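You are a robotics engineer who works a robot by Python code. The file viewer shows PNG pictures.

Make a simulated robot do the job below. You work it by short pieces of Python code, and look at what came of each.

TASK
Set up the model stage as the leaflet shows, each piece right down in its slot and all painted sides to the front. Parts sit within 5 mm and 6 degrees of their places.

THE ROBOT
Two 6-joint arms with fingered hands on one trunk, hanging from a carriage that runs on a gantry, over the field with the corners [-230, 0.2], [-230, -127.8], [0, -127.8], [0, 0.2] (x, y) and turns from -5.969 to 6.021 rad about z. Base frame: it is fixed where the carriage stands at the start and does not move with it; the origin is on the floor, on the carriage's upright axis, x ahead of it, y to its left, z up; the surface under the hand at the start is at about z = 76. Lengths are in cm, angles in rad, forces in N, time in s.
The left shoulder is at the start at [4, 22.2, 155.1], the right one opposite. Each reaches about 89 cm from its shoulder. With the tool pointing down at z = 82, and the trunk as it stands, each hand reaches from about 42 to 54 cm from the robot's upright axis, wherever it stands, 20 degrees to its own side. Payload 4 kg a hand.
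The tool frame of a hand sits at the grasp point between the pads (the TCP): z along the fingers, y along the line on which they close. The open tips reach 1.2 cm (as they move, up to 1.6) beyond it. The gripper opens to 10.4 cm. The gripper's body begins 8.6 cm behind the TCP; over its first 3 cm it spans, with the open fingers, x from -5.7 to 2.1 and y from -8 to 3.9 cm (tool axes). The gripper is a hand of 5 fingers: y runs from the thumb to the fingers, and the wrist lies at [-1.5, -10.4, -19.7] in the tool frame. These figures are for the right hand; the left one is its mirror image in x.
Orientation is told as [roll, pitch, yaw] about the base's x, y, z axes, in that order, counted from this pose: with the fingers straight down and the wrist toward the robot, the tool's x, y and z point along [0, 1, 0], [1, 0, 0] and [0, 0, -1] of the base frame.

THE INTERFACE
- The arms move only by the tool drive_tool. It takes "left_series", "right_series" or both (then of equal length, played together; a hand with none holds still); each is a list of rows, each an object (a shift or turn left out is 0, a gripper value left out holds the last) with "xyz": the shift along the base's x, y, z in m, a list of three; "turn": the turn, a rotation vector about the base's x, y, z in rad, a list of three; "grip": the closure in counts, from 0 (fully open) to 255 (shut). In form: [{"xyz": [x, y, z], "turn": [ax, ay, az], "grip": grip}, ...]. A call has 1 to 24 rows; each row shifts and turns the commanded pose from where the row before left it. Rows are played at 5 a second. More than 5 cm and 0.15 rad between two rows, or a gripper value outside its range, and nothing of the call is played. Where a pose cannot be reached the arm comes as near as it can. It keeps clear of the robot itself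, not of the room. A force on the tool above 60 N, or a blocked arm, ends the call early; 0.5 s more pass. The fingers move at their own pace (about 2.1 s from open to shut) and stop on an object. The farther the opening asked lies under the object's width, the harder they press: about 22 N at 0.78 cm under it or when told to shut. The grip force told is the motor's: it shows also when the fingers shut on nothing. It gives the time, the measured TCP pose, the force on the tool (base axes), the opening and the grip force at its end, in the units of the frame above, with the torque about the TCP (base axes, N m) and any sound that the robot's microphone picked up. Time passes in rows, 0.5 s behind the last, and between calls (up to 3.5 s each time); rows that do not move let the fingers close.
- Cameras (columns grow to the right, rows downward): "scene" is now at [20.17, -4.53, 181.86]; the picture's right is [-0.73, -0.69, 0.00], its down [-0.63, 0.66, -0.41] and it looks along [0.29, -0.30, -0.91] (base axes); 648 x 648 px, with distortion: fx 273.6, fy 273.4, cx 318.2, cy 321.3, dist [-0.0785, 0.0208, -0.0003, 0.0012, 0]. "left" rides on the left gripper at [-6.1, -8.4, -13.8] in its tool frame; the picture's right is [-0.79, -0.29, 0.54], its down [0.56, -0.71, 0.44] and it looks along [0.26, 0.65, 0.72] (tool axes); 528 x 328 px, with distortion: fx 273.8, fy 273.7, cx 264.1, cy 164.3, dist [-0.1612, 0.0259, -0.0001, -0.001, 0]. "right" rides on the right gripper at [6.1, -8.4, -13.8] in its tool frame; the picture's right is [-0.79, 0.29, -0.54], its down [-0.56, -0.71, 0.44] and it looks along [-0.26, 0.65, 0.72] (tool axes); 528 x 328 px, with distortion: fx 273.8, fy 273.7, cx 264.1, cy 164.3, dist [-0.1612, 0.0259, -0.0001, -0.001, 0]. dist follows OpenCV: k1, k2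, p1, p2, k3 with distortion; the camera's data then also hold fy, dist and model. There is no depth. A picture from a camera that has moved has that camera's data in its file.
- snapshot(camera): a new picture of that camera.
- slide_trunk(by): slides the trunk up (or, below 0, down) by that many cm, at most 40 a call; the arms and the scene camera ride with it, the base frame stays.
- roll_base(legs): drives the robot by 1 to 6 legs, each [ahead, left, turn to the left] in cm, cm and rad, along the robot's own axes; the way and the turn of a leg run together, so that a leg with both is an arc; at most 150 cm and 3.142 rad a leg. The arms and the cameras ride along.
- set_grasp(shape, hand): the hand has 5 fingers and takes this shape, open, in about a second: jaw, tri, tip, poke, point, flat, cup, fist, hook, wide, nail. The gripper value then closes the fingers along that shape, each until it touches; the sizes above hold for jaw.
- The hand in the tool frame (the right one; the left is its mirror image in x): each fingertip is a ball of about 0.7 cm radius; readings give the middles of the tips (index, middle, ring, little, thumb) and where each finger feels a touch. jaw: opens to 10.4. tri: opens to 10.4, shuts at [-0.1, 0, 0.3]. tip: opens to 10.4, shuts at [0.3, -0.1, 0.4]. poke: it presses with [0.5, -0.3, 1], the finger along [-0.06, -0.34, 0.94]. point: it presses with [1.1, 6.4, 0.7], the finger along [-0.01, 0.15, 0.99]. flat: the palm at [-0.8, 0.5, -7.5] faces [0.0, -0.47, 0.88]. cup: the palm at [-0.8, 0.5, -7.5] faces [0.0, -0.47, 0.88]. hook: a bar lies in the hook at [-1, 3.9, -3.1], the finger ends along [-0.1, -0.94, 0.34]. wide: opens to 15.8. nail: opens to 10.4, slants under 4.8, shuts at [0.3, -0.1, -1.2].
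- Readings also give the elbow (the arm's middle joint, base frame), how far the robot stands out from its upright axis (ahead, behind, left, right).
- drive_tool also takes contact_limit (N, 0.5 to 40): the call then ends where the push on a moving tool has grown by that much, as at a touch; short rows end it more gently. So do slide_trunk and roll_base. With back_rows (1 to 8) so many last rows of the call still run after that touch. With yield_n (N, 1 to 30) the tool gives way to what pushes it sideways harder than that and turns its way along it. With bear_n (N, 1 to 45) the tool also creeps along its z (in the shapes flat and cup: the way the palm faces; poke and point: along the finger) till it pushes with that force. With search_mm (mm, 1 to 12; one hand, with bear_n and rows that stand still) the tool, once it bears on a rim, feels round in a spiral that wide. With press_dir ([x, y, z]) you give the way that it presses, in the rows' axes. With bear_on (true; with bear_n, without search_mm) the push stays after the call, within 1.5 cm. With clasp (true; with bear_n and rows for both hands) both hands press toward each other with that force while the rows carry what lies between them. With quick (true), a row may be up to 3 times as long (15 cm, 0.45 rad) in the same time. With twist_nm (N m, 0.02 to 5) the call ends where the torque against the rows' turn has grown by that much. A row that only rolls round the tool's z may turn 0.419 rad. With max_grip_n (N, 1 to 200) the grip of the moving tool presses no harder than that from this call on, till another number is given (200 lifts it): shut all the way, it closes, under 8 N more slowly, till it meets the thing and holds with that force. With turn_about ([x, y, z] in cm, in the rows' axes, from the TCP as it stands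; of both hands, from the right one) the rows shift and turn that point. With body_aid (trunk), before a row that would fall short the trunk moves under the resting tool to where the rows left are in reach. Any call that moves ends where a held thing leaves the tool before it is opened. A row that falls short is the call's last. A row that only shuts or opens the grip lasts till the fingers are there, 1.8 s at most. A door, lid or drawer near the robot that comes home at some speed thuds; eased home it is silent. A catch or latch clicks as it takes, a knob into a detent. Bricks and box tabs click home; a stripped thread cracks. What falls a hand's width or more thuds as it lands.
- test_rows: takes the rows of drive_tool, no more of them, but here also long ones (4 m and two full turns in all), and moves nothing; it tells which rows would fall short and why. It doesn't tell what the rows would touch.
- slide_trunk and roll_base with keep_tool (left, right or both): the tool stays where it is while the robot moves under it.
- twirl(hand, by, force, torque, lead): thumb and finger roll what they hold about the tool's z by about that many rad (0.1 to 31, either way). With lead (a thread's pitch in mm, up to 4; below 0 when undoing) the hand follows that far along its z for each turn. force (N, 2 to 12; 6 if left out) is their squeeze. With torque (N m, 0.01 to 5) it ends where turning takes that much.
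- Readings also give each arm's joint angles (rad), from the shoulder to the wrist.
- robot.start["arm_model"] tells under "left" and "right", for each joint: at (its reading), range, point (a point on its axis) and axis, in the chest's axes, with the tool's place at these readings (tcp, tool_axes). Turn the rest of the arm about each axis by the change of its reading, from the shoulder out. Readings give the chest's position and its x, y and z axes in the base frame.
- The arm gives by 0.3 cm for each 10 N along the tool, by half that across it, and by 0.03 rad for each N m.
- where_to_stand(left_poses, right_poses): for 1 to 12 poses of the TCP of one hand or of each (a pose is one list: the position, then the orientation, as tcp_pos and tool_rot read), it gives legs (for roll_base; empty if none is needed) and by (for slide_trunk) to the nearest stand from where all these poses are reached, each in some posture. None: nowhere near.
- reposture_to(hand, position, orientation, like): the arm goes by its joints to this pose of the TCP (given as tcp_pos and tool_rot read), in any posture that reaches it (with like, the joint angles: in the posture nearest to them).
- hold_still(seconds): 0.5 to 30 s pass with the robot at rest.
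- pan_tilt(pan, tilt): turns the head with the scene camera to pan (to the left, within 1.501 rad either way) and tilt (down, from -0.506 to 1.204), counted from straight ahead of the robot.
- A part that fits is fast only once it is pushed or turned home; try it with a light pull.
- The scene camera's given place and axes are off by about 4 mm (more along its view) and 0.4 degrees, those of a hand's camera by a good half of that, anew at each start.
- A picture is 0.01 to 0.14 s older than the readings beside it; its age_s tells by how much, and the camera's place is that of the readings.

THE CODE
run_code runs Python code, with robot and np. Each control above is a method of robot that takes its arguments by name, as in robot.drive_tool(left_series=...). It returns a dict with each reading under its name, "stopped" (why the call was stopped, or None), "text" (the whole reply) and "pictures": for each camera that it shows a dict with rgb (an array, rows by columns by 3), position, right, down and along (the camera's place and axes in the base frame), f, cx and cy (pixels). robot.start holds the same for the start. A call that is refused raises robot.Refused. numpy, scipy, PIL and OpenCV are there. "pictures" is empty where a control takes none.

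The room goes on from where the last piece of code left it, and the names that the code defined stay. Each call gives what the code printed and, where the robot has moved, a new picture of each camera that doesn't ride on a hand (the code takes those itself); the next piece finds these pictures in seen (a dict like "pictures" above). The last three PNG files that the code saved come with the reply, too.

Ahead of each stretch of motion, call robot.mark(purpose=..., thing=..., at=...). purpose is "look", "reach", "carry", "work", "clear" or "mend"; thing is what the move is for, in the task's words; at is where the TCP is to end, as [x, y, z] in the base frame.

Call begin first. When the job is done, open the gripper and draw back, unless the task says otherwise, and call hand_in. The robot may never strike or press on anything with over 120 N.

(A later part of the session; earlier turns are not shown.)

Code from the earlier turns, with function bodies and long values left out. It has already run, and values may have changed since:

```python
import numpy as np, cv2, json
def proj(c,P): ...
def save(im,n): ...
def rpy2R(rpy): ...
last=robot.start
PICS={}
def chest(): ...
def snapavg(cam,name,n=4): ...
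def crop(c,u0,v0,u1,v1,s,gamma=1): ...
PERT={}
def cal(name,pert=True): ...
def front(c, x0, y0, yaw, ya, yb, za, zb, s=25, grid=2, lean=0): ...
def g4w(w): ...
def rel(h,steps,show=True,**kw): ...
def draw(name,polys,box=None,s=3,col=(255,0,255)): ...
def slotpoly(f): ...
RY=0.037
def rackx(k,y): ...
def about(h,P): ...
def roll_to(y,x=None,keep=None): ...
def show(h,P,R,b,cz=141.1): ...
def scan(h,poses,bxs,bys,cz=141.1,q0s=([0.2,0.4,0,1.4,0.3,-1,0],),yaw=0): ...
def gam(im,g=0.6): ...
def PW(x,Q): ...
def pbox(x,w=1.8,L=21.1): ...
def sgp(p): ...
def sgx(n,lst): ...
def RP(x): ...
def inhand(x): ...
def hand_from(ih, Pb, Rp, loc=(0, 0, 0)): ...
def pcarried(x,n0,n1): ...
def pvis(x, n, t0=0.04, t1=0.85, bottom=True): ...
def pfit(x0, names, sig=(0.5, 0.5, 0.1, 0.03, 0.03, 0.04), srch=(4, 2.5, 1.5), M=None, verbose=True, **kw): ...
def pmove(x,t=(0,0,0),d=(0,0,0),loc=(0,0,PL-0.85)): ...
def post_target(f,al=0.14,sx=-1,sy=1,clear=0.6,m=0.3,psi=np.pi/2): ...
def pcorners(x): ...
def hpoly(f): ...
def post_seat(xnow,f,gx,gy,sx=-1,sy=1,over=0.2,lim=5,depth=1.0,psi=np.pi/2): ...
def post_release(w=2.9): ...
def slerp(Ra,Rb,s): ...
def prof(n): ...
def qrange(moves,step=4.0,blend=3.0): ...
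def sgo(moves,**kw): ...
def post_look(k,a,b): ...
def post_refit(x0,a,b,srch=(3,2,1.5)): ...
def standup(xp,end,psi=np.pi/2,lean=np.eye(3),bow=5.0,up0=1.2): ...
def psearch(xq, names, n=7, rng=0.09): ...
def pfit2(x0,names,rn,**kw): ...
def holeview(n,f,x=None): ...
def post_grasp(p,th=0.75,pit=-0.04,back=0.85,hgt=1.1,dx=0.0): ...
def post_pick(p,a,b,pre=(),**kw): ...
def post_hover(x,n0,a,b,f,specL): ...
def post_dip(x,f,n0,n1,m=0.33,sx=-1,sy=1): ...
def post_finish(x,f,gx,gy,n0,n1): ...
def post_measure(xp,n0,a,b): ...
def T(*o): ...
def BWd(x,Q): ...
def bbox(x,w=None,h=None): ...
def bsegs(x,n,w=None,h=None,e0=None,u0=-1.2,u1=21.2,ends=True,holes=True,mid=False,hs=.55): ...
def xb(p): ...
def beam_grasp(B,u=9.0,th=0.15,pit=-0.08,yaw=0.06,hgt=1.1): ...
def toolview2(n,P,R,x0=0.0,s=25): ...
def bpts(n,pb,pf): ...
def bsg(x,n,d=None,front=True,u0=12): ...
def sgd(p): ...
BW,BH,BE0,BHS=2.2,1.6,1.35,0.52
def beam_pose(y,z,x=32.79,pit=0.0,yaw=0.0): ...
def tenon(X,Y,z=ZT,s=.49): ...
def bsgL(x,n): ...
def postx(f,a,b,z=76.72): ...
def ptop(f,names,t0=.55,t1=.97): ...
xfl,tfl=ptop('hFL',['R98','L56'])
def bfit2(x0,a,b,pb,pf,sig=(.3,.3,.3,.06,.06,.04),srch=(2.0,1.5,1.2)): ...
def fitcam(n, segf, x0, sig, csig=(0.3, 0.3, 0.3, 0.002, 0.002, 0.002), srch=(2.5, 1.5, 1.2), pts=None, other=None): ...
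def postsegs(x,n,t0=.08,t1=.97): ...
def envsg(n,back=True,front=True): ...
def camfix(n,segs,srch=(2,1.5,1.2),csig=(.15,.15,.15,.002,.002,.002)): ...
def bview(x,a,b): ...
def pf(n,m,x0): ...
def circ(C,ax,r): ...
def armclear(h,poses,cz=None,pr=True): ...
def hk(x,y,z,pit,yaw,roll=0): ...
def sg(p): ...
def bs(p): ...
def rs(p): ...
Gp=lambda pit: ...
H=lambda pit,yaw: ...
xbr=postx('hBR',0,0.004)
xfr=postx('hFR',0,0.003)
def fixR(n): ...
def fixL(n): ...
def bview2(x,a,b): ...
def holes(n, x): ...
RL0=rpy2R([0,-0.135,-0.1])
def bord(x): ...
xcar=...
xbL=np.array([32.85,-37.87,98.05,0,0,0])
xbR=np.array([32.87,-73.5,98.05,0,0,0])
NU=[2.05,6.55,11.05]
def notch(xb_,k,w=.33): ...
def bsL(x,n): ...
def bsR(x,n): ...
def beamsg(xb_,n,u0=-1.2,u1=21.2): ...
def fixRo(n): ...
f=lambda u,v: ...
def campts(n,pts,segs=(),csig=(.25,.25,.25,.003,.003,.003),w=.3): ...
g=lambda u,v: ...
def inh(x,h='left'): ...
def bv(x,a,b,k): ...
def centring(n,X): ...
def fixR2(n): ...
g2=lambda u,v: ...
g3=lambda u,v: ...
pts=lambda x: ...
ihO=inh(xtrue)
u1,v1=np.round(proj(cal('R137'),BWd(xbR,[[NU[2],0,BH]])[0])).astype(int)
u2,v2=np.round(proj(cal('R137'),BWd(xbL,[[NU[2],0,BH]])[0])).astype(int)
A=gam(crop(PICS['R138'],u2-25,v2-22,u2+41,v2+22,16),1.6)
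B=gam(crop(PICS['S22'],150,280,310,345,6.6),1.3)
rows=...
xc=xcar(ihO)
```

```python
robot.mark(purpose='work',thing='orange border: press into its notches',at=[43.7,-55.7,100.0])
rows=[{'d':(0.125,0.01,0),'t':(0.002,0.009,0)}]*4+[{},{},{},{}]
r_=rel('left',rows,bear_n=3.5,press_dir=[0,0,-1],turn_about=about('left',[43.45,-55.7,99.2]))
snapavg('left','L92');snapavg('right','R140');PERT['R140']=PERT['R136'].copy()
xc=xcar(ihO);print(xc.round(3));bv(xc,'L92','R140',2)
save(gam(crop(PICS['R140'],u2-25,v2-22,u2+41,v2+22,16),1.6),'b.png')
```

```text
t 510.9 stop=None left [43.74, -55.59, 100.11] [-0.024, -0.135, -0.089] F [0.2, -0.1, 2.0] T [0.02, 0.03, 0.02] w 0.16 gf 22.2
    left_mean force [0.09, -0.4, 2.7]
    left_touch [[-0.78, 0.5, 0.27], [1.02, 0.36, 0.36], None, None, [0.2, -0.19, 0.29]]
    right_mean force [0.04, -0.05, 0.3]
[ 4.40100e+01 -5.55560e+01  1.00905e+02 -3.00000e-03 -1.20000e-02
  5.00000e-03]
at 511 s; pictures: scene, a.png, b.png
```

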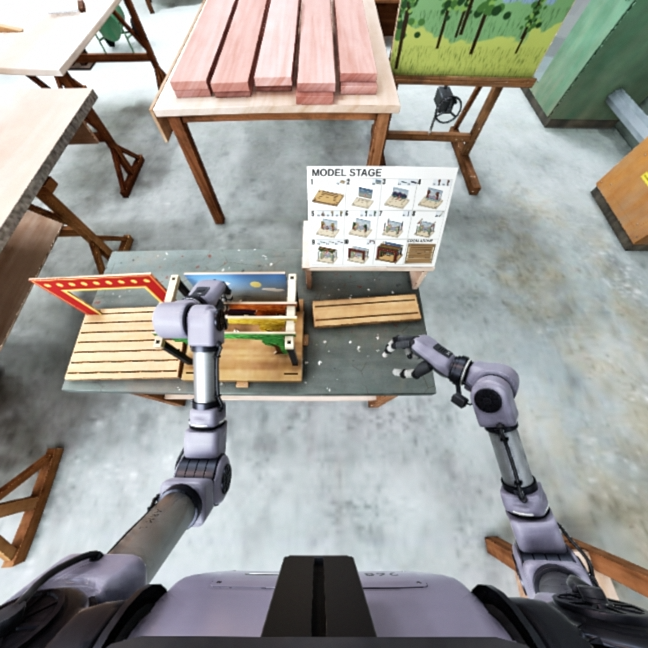

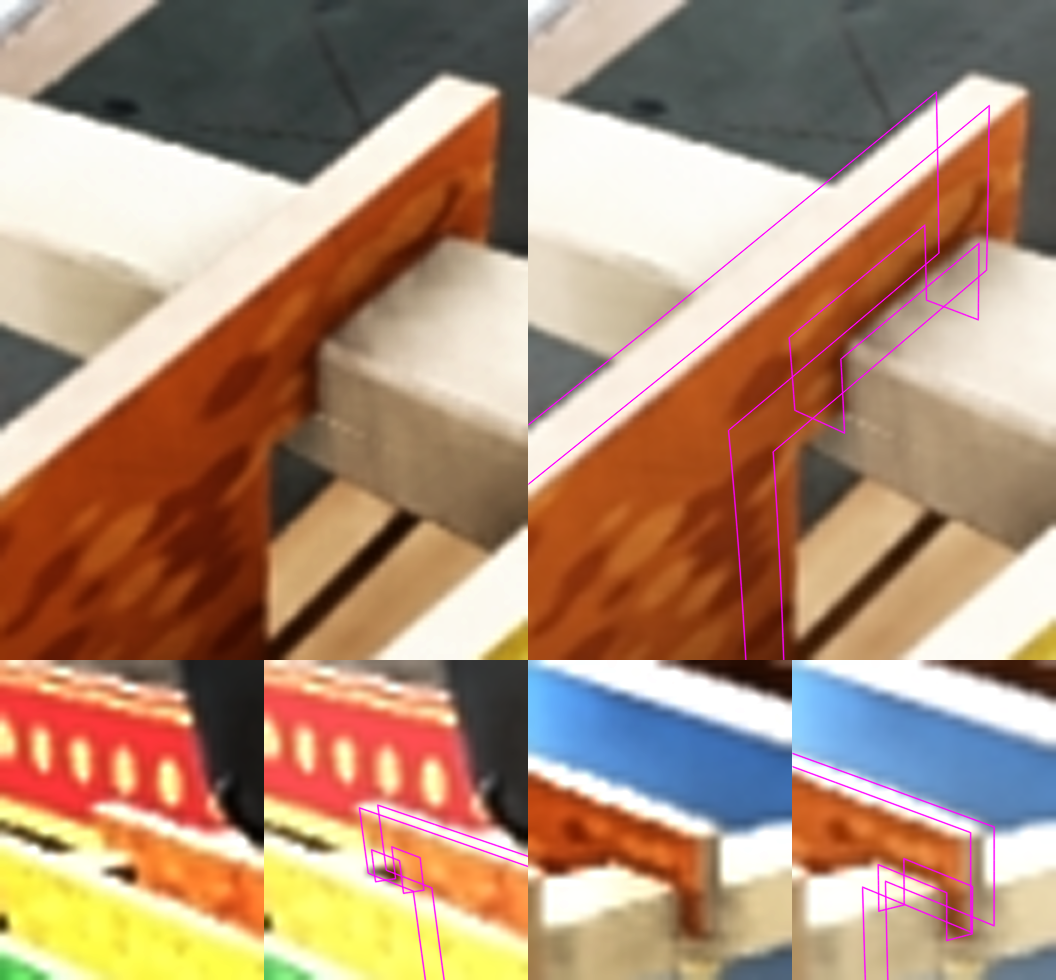

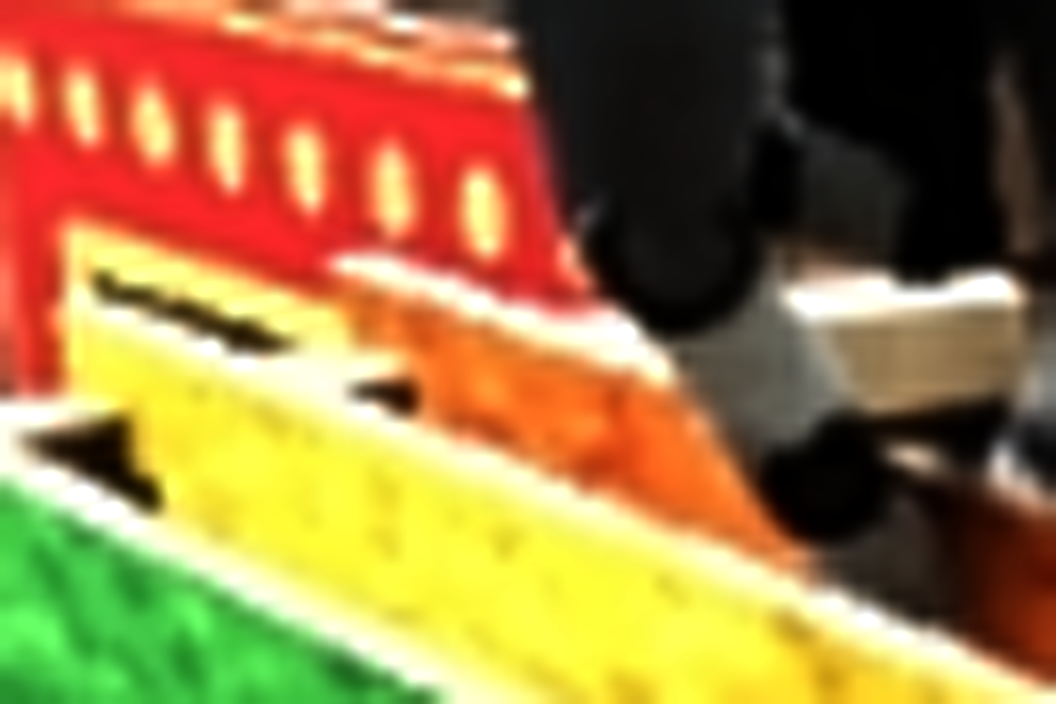

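```python
XF=rackx(0,-12)-0.3
ims=[front(cal(n),XF,-12,RY,12,-35,76,104,s=22,lean=0.03) for n in('L58','L70')]
save(np.vstack(ims),'a.png')
RF=rpy2R([0,-0.105,-0.063])
pk=[([52.8,-12,101.2],RF),([52.8,-12,105],RF),([40,-12,105],RF),([29,-14,105],RF),([28.5,-26,105],RF)]
pl=[([28.5,-55.67,105],RL0),([29.2,-55.67,102],RL0)]
print('pick');scan('left',pk,[-16,-19],[-45,-52,-58],141.1)
print('place');scan('left',pl,[-16,-19,-22],[-80,-84],141.1)
```

```text
pick
(-16, -45) -- [0.61, 0.14, 1.22, 0.21, -1.09, -0.12] [0.64, 0.15, 1.3, 0.2, -1.19, -0.11] [0.26, 0.24, 1.88, 0.26, -1.38, 0.02] [-0.06, 0.29, 2.26, 0.24, -1.42, 0.13] [-0.0, -0.4, 2.24, -0.26, -1.46, -0.3] e0.4
(-16, -52) OK [0.65, 0.28, 1.13, 0.37, -1.05, -0.21] [0.67, 0.29, 1.21, 0.36, -1.15, -0.18] [0.24, 0.48, 1.82, 0.48, -1.27, 0.06] [-0.19, 0.72, 2.21, 0.48, -1.16, 0.38] [-0.02, -0.02, 2.28, 0.03, -1.5, -0.06]
(-16, -58) OK [0.72, 0.38, 0.98, 0.5, -1.01, -0.32] [0.73, 0.39, 1.07, 0.49, -1.11, -0.27] [0.23, 0.65, 1.72, 0.65, -1.17, 0.03] [-0.35, 1.09, 2.11, 0.61, -0.82, 0.57] [-0.09, 0.36, 2.27, 0.28, -1.39, 0.18]
(-19, -45) -- [0.73, 0.13, 1.03, 0.2, -1.01, -0.15] [0.74, 0.13, 1.12, 0.2, -1.12, -0.13] [0.34, 0.22, 1.76, 0.25, -1.35, -0.01] [0.03, 0.25, 2.17, 0.23, -1.43, 0.09] [0.07, -0.36, 2.15, -0.24, -1.45, -0.25]
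(-19, -52) OK [0.79, 0.25, 0.91, 0.36, -0.97, -0.26] [0.79, 0.26, 1.01, 0.35, -1.08, -0.23] [0.34, 0.42, 1.7, 0.45, -1.27, -0.01] [-0.05, 0.61, 2.12, 0.48, -1.24, 0.26] [0.06, -0.01, 2.19, 0.03, -1.49, -0.06]
(-19, -58) OK [0.89, 0.34, 0.69, 0.49, -0.91, -0.42] [0.88, 0.36, 0.83, 0.47, -1.02, -0.35] [0.35, 0.57, 1.6, 0.61, -1.19, -0.05] [-0.14, 0.89, 2.03, 0.66, -1.01, 0.34] [0.01, 0.31, 2.18, 0.27, -1.41, 0.12]
place
(-16, -80) OK [-0.04, -0.09, 2.29, 0.01, -1.47, -0.14] [-0.07, -0.08, 2.21, 0.02, -1.36, -0.13]
(-16, -84) OK [-0.07, 0.16, 2.29, 0.18, -1.43, 0.03] [-0.09, 0.14, 2.21, 0.17, -1.33, -0.0]
(-19, -80) OK [0.04, -0.08, 2.2, 0.01, -1.46, -0.12] [0.02, -0.07, 2.12, 0.02, -1.36, -0.12]
(-19, -84) OK [0.02, 0.14, 2.2, 0.17, -1.43, 0.0] [-0.0, 0.12, 2.12, 0.16, -1.33, -0.02]
(-22, -80) OK [0.12, -0.07, 2.1, 0.02, -1.44, -0.11] [0.1, -0.06, 2.02, 0.02, -1.34, -0.11]
(-22, -84) OK [0.1, 0.12, 2.1, 0.17, -1.42, -0.02] [0.08, 0.11, 2.02, 0.16, -1.32, -0.04]
at 511 s; pictures: a.png
```

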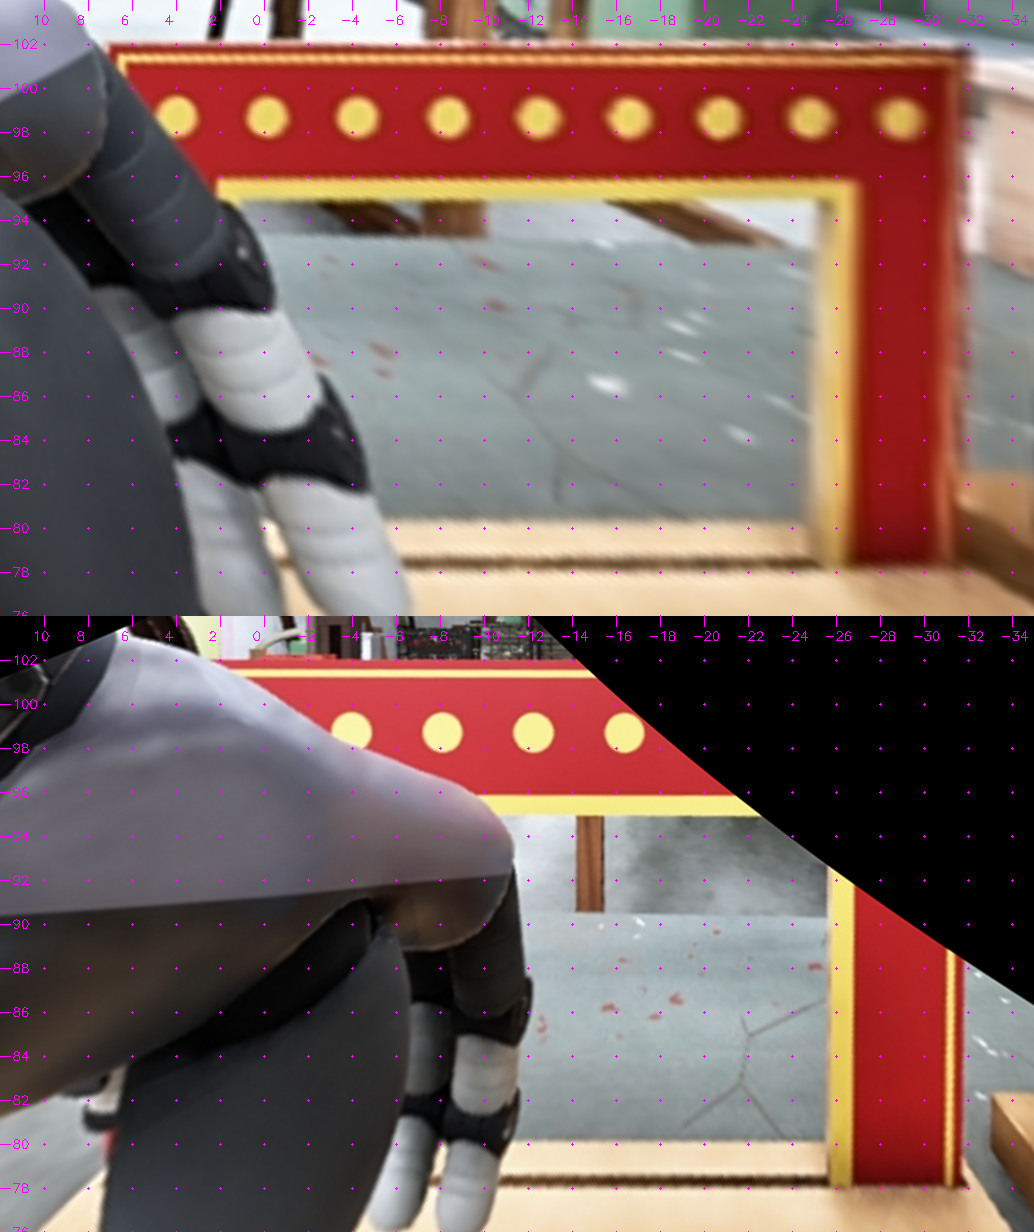

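```python
c0=cal('R140');st=PICS['R140']['state'];P0=np.array(st['right_tcp_pos']);R0_=rpy2R(st['right_tool_rot'])
def simproj(P,R,Q):
    Q=np.array(Q,float);return proj(c0,(Q-P)@R@R0_.T+P0).round(0)
for P,rpy in(([22.6,-100,102.8],[0.6,-0.3,0.445]),([23,-90,90],[0.6,-0.3,0.35]),([23,-87,88],[0.6,-0.3,0.3]),([24,-86,87],[0.55,-0.25,0.3])):
    R=rpy2R(rpy);P=np.array(P);cam=P+R@[6.1,-8.4,-13.8]
    print(P,rpy,'cam',cam.round(1),simproj(P,R,[[29.2,-72.2,79.1],[29.2,-39.2,79.1],[29.2,-75,103],[29.2,-55.7,104]]).tolist());show('right',P,R,(-17,-82))
```

```text
[  22.6 -100.   102.8] [0.6, -0.3, 0.445] cam [  12.6 -107.8  114.5] [[160.0, 220.0], [95.0, 152.0], [151.0, 93.0], [99.0, 63.0]]
(-17, -82) [  22.6 -100.   102.8] [-0.23  0.5   0.    2.2   1.22 -1.02 -0.11] 0.01 True
[ 23 -90  90] [0.6, -0.3, 0.35] cam [ 12.3 -96.8 101.7] [[171.0, 192.0], [72.0, 122.0], [174.0, -20.0], [84.0, -19.0]]
(-17, -82) [ 23 -90  90] [-0.23 -0.05  0.    1.89  0.9  -1.03 -0.49] 0.0 True
[ 23 -87  88] [0.6, -0.3, 0.3] cam [ 12.  -93.3  99.7] [[179.0, 191.0], [63.0, 120.0], [189.0, -48.0], [79.0, -38.0]]
(-17, -82) [ 23 -87  88] [-0.24 -0.16  0.    1.83  0.82 -0.97 -0.54] 0.0 True
[ 24 -86  87] [0.55, -0.25, 0.3] cam [ 13.3 -91.4  99.4] [[174.0, 182.0], [52.0, 102.0], [190.0, -81.0], [65.0, -72.0]]
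(-17, -82) [ 24 -86  87] [-0.2  -0.23  0.    1.78  0.68 -0.97 -0.52] 0.0 False
at 511 s; pictures: none, as the robot has not moved
```

```python
robot.mark(purpose='clear',thing='orange border',at=[43.8,-55.6,104.8])
r_=rel('left',[{'g':g4w(1.35)},{'d':(0.05,0,0.8)},{'d':(0,0,2.0)},{'d':(0,0,2.0)}])
snapavg('right','R141');PERT['R141']=PERT['R136'].copy()
robot.mark(purpose='reach',thing='red frame',at=[52.8,-12.3,101.0])
roll_to(-54,-17)
c,Rc=chest();Pro=c+np.array([40,-8.5,-51]);Rro=rpy2R([0.6,-0.3,0.35])
r_=sgo({'left':[([50,-15,105.3],RF),([52.8,-12.3,104.5],RF)],'right':[(Pro,Rro)]},step=4.0,grip={'left':g4w(2.6)})
snapavg('left','L93');snapavg('scene','S23');snapavg('right','R142')
FH=23.9;FW=19.5;FI=13.5;TB=1.5;TW=2.2;TC=16.52
def frm(x):
    # origin: top centre, mid thickness
    o=np.array([[FW,0],[FW,-FH],[TC+TW,-FH],[TC+TW,-FH-TB],[TC-TW,-FH-TB],[TC-TW,-FH],[FI,-FH],[FI,-7]]);o=np.r_[o,o[::-1]*[-1,1],o[:1]]
    return [BWd(x,np.c_[np.full(len(o),s),o]) for s in(-.3,.3)]
xF=np.array([52.8,-12.3,102.05,0,0.03,RY])
save(np.vstack([draw('L93',frm(xF),s=2),draw('R142',frm(xF),s=2)]),'a.png')
xOs=np.array([43.92,-55.67,100.7,0,0,0]);centring('S23',43.92)
save(np.vstack([draw('S23',frm(xF),box=(100,240,400,400),s=3.5) if False else draw('S23',frm(xF),box=(110,240,374,400),s=4),draw('R141',bord(xOs),box=(70,40,246,140),s=6)]),'b.png')
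```

```text
t 513.2 stop=None left [43.86, -55.63, 104.74] [-0.024, -0.129, -0.089] F [0.5, -0.7, -0.2] T [-0.03, -0.01, -0.01] w 1.42 gf 0.0
roll t 515.4 None [-16.96, -53.69, 141.16] [1.0, 0.0015, 0.0] L [39.75, -28.1, 104.68] R [22.44, -72.03, 102.77]
left 7 min [ 0.3   0.04  0.    1.11  0.12 -1.37 -0.22] max [ 0.72  0.3   0.    1.84  0.39 -1.11 -0.04] err 0.00
right 7 min [-0.25 -0.03  0.    1.9   0.91 -1.08 -0.48] max [-0.23  0.47  0.    2.19  1.21 -1.02 -0.13] err 0.00
 check left n 7 min margin 0.44 max err 0.00 max dq 0.16 q_end [ 0.72  0.3   0.    1.11  0.39 -1.11 -0.22]
 check right n 7 min margin 0.32 max err 0.00 max dq 0.12 q_end [-0.23 -0.03  0.    1.9   0.91 -1.03 -0.48]
t 518.0 stopped=None base [-17.34, -53.87, 0.006] chest [-16.96, -53.67, 141.16]
 left pos [53.0, -12.49, 104.52] rot [-0.002, -0.105, -0.065] F [0.6, -0.2, -1.0] T [0.01, -0.03, -0.02] w 2.44 gf 0.1
 right pos [23.09, -62.11, 90.19] rot [0.6, -0.301, 0.349] F [-0.7, -0.1, -1.0] T [0.0, 0.01, 0.0] w 3.49 gf 0.1
  left joints allow a turn about the tool's z of: [0.698, -1.571]
  right joints allow a turn about the tool's z of: [0.349, -1.92]
  err left [ 0.2  -0.19  0.02] [-0.002  0.    -0.002] fk [ 0.18 -0.01  0.05]
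  err right [0.05 0.08 0.03] [ 0.    -0.001 -0.001] fk [0.15 0.29 0.07]
end [ 43.9 -36.2 100.7] 0.21 (8) 217,165,145>167,95,70 | 0.74 (3) 168,81,52>201,94,61 | 1.16 (5) 201,89,58>181,61,37
end [ 43.9 -75.2 100.7] -0.26 (12) 116,91,67>216,183,160
beam [ 48.5 -37.9  99.6] -1.33 (11) 91,82,68>194,183,163 | 1.23 (7) 239,238,229>175,179,171
beam [ 48.5 -73.5  99.6] -1.30 (15) 98,96,86>224,222,214 | 1.53 (13) 202,194,178>92,84,73
at 518 s; pictures: scene, a.png, b.png
```

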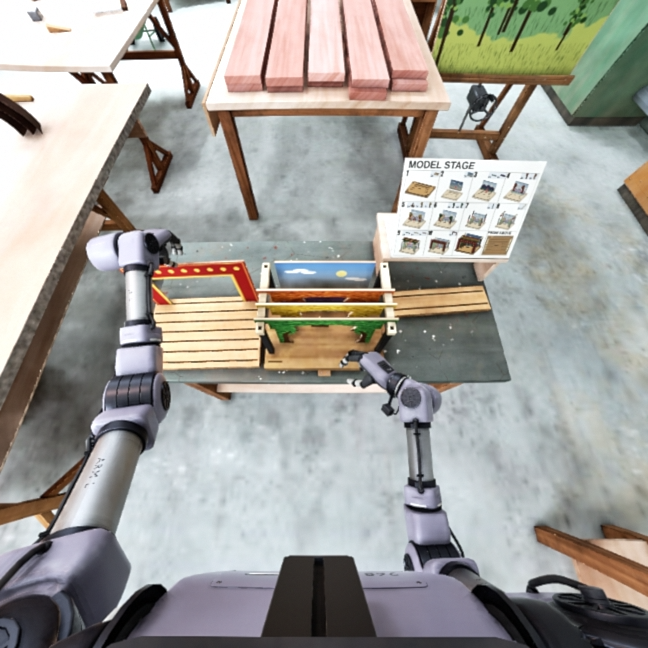

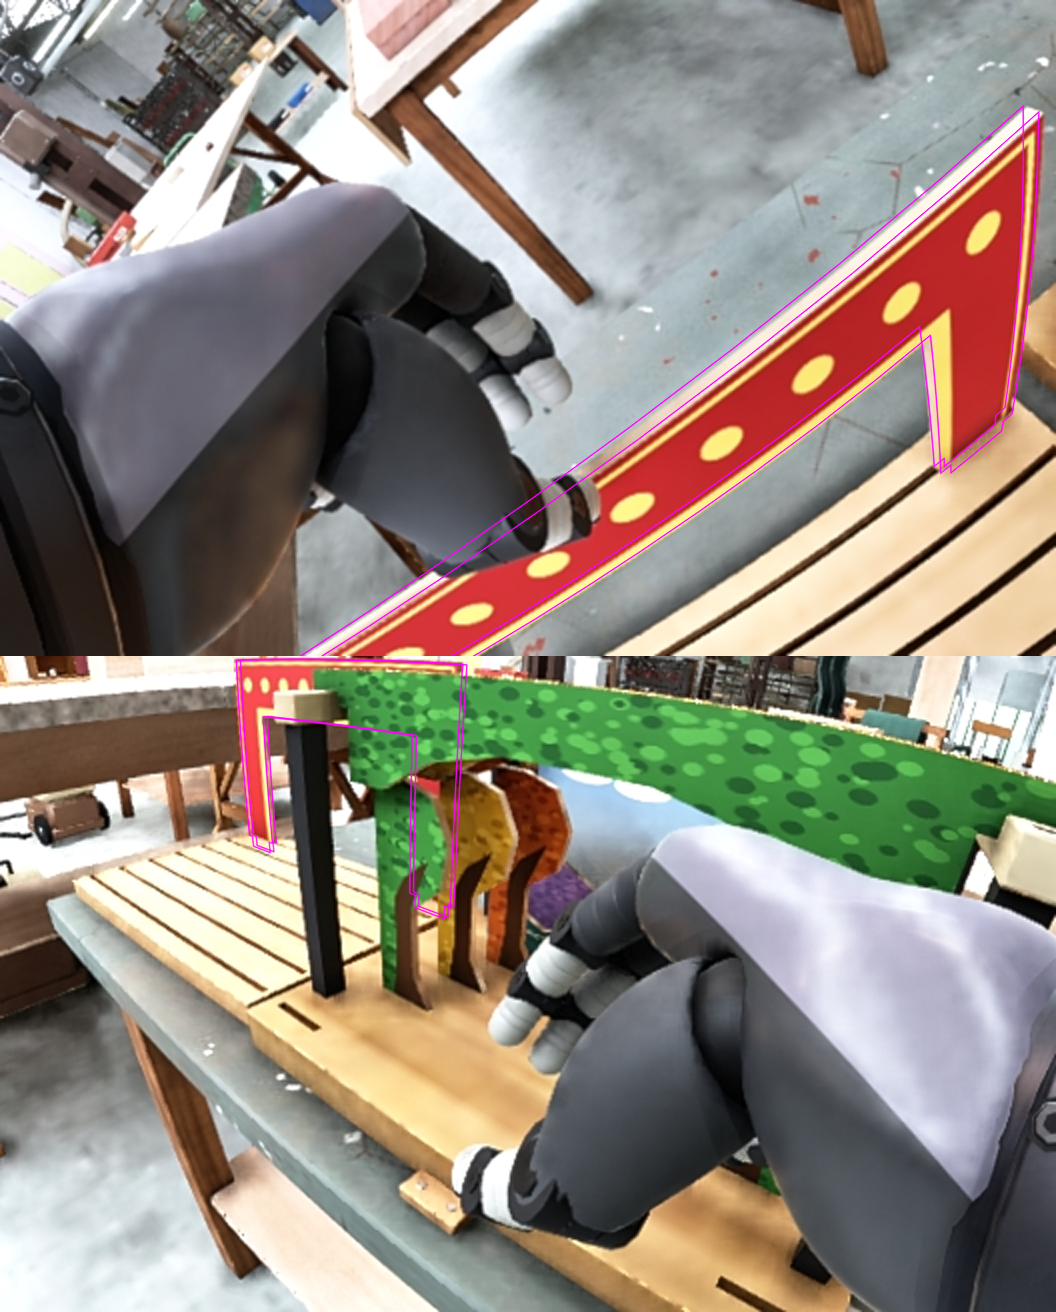

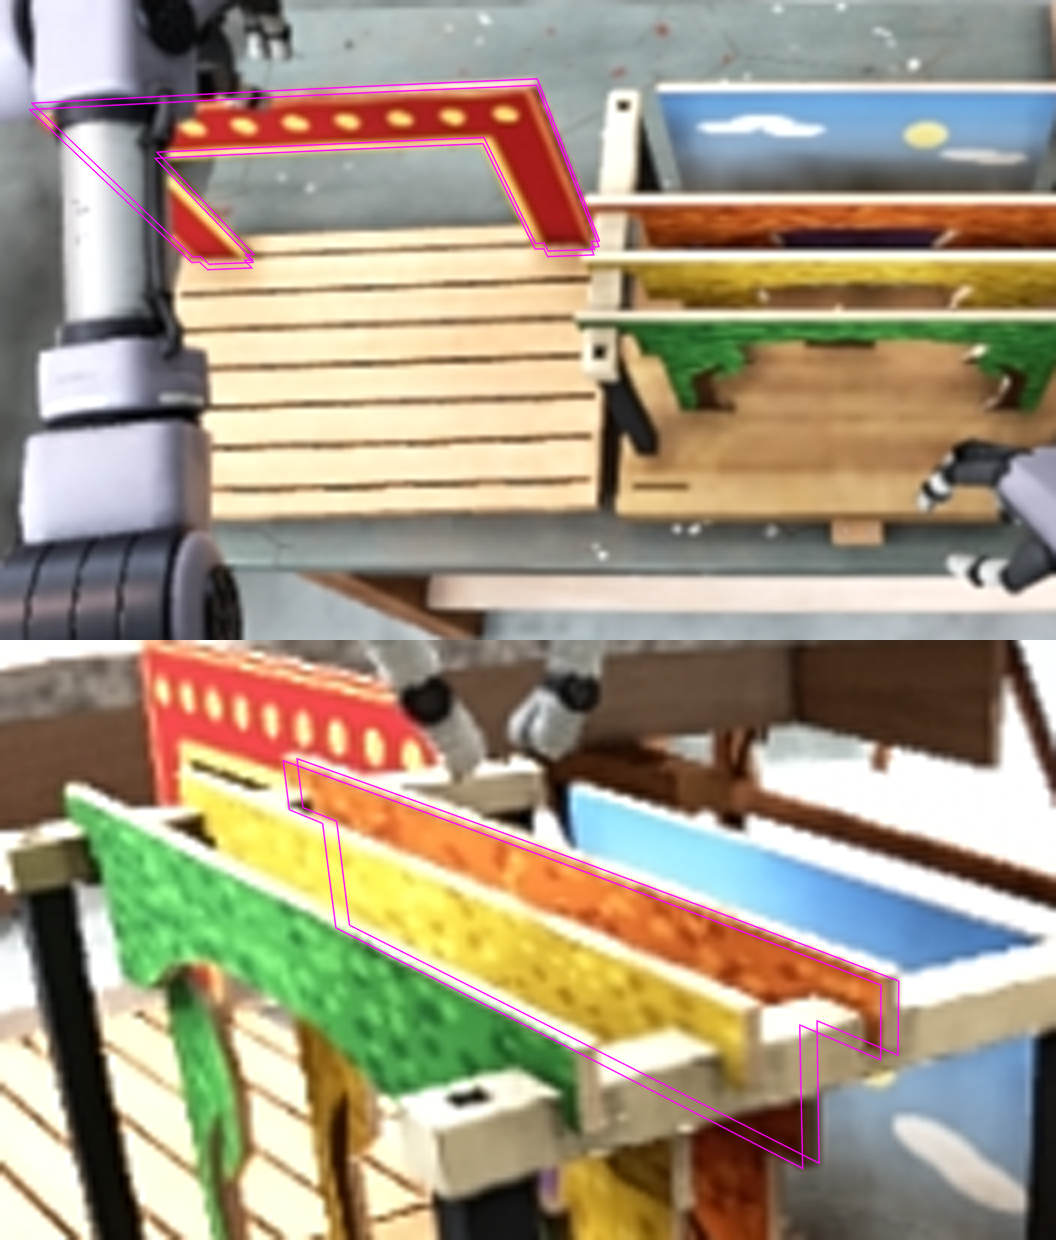

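```python
r_=rel('left',[{'d':(-0.2,0.15,-1.2)},{'d':(-0.08,0.04,-1.3)},{'d':(0,0,-1.15)}],contact_limit=4)
if not r_['stopped']:
    r_=rel('left',[{'g':255},{}]);snapavg('left','L94');print(last['left_fingertips'])
    robot.mark(purpose='carry',thing='red frame into the two front slots',at=[29.2,-55.7,101.8])
    r_=rel('left',[{'d':(0.01,0,0.4)},{'d':(0.02,0,0.8)},{'d':(0.02,0,1.2)},{'d':(0,0,1.2)}],contact_limit=10)
    snapavg('left','L95');snapavg('scene','S24');snapavg('right','R143')
    st=PICS['L94']['state'];P0=np.array(st['left_tcp_pos']);R0_=rpy2R(st['left_tool_rot'])
    ihF=(R0_.T@(xF[:3]-P0),R0_.T@RP(xF));xc=xcar(ihF);print(xc.round(3))
    save(np.vstack([draw('L95',frm(xc),s=2),draw('S24',frm(xc),box=(110,230,286,340),s=6)]),'a.png')
```

```text
t 519.9 stop=None left [52.58, -12.2, 100.79] [-0.002, -0.1, -0.065] F [-0.3, 0.3, -0.5] T [-0.03, 0.02, -0.03] w 2.44 gf 0.1
t 522.0 stop=None left [52.55, -12.21, 100.74] [-0.002, -0.103, -0.062] F [-0.2, -0.4, 0.0] T [-0.02, 0.01, 0.03] w 0.0 gf 22.1
    left_mean force [-0.01, 0.05, 0.01]
    left_touch [[-0.59, 0.16, 0.41], [0.95, -0.04, 0.34], None, None, [-0.07, -0.5, 0.28]]
    right_mean force [-0.11, 0.04, 0.15]
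[[-0.61, 0.66, 0.59], [1.01, 0.53, 0.31], [2.73, -0.63, -6.25], [4.24, -0.92, -6.84], [0.01, -0.88, 0.37]]
t 523.9 stop=None left [52.63, -12.13, 104.44] [-0.002, -0.103, -0.062] F [0.1, 0.2, -1.7] T [0.02, 0.02, 0.02] w 0.0 gf 22.1
    left_touch [[-0.65, 0.17, 0.47], [0.99, 0.11, 0.33], None, None, [0.01, -0.57, 0.39]]
[ 5.2880e+01 -1.2220e+01  1.0575e+02  0.0000e+00  3.0000e-02  3.7000e-02]
at 524 s; pictures: scene, a.png
```

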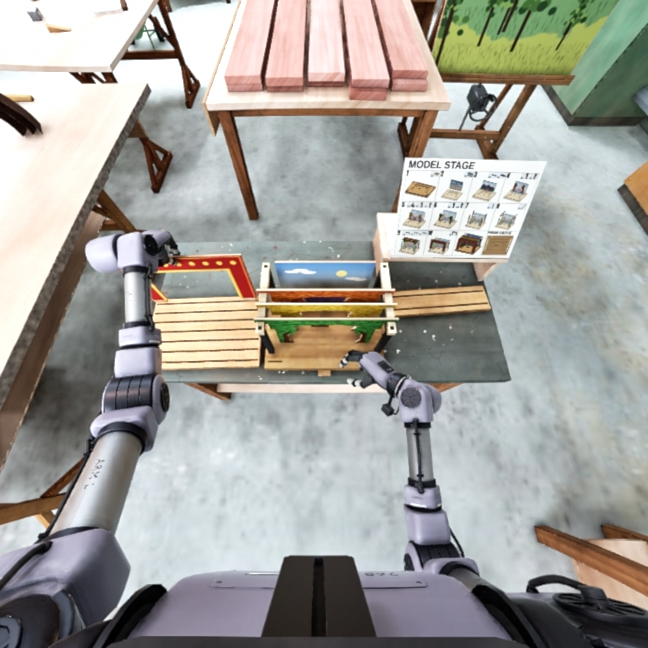

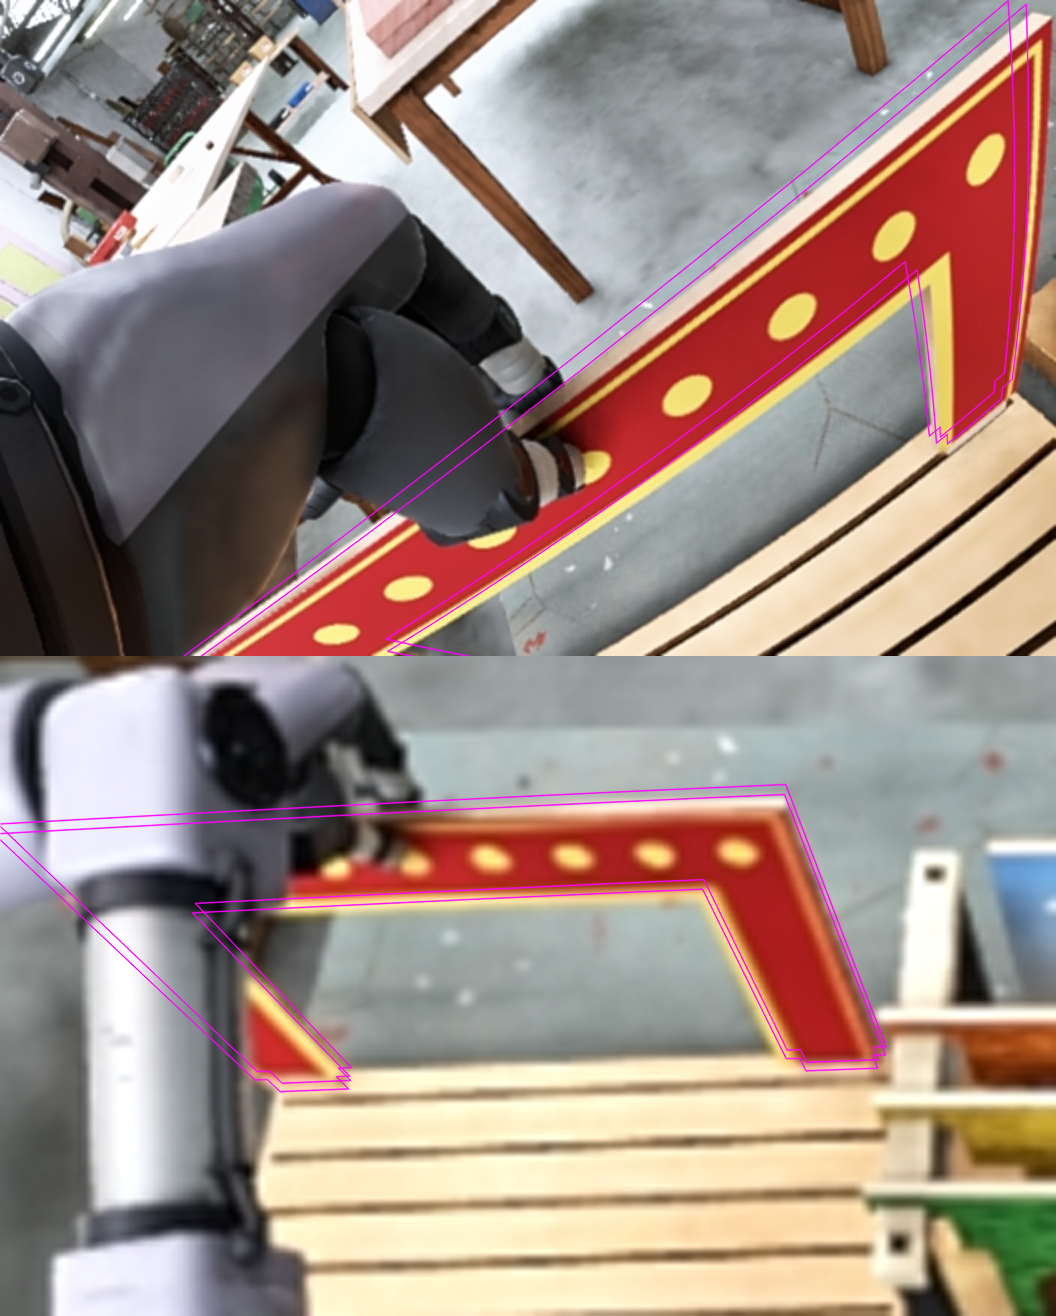

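```python
RFp=rpy2R([0,-0.12,-0.075])
w=[([29.0,-12.5,104.7],RFp),([28.6,-27.3,104.5],RFp)]
r_=sgo({'left':w},step=3.2)
roll_to(-82,-17)
snapavg('left','L96');snapavg('scene','S25');snapavg('right','R144')
xc=xcar(ihF);print(xc.round(3));pol=frm(xc)+[slotpoly('pL'),slotpoly('pR')]
save(np.vstack([draw('L96',pol,s=2),draw('R144',pol,s=2)]),'a.png');save(draw('S25',pol,box=(140,290,340,400),s=5),'b.png')
```

```text
left 14 min [-0.17  0.01  0.    1.18  0.06 -1.46 -0.2 ] max [ 0.67  0.77  0.    2.24  0.57 -1.08  0.35] err 0.01
 check left n 14 min margin 0.27 max err 0.01 max dq 0.18 q_end [-0.02  0.01  0.    2.24  0.06 -1.46 -0.05]
t 527.2 stopped=None base [-17.34, -53.87, 0.006] chest [-16.97, -53.67, 141.16]
 left pos [28.52, -27.47, 104.48] rot [0.004, -0.123, -0.077] F [-0.1, 0.1, -1.6] T [0.0, 0.02, 0.03] w 0.0 gf 22.3
 right pos [23.07, -62.1, 90.18] rot [0.6, -0.301, 0.349] F [0.6, 0.0, -0.8] T [-0.02, 0.02, -0.01] w 3.49 gf 0.1
  left_touch: [[-0.56, 0.22, 0.35], [0.97, 0.11, 0.32], None, None, [0.01, -0.45, 0.33]]
  left joints allow a turn about the tool's z of: [1.571, -0.349]
  err left [-0.08 -0.17 -0.02] [ 0.004 -0.003 -0.002] fk [0.05 0.03 0.11]
roll t 529.4 None [-17.09, -81.99, 141.11] [1.0, 0.0022, -0.0002] L [28.43, -55.44, 104.48] R [22.92, -90.15, 90.22]
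[ 2.86520e+01 -5.55390e+01  1.05794e+02  4.00000e-03  1.00000e-02
  2.30000e-02]
at 529 s; pictures: scene, a.png, b.png
```

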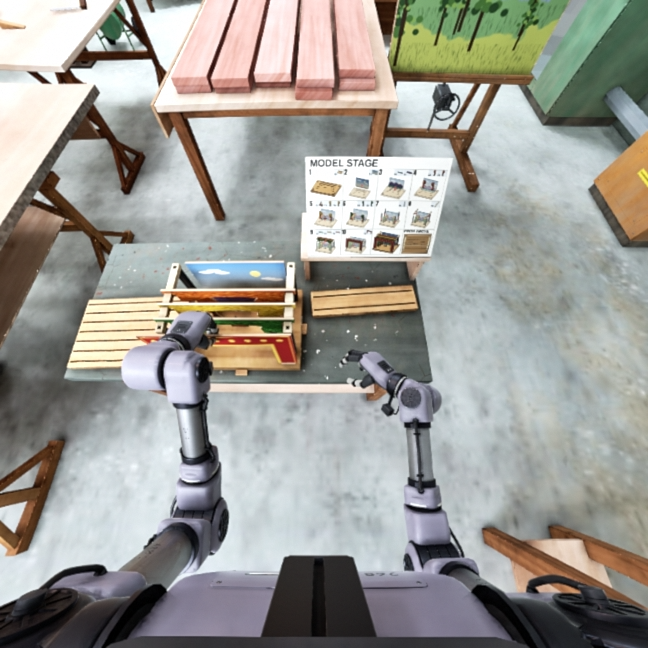

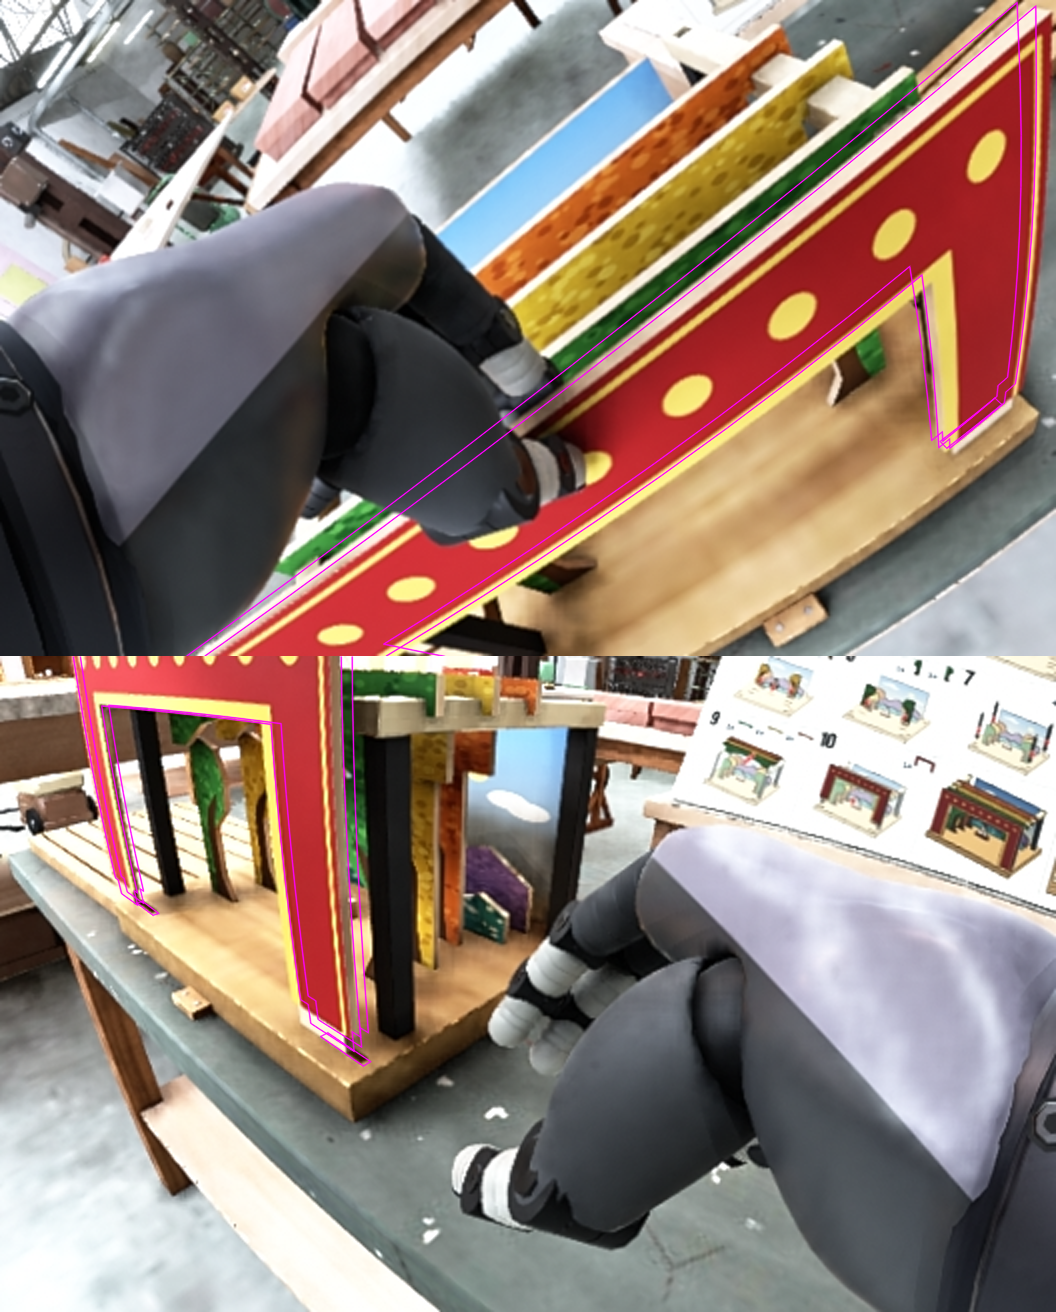

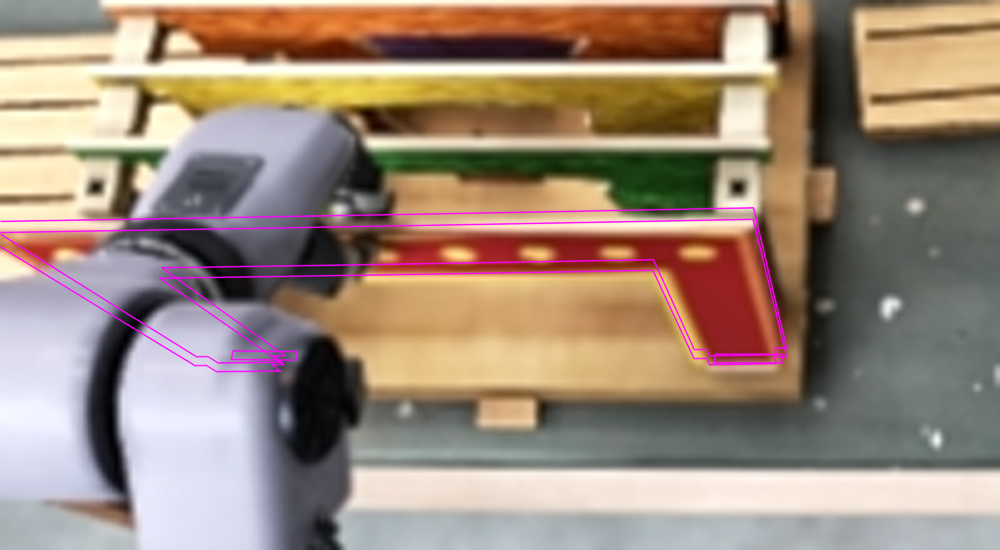

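```python
def fixR3(n):camfix(n,postsegs(xfr,n,.08,.88)+postsegs(xfl,n,.1,.85)+postsegs(xbr,n,.55,.88)+[(n,*BWd(xbR,[[1.5,-1.1,0],[18.5,-1.1,0]]))],srch=(3,2,1.5,1.2),csig=(.2,.2,.2,.002,.002,.002))
PERT['R144']=np.zeros(6);fixR3('R144')
pol=[slotpoly('pL'),slotpoly('pR')]
save(np.vstack([np.hstack([crop(PICS['R144'],140,160,206,220,8),draw('R144',pol,box=(140,160,206,220),s=8)]),np.hstack([crop(PICS['R144'],50,100,94,140,12),draw('R144',pol,box=(50,100,94,140),s=12)])]),'a.png')
save(crop(PICS['L96'],455,180,528,240,12),'b.png')
```

```text
R144 [ 0.169  0.348  0.132 -0.001  0.001  0.001] ['7 0.03', '6 0.05', '7 -0.02', '8 0.00', '5 0.15', '4 0.13', '5 -0.27', '4 -0.03', '1 -0.16', '6 0.05', '1 0.31', '6 -0.09', '11 0.08']
at 529 s; pictures: a.png, b.png
```

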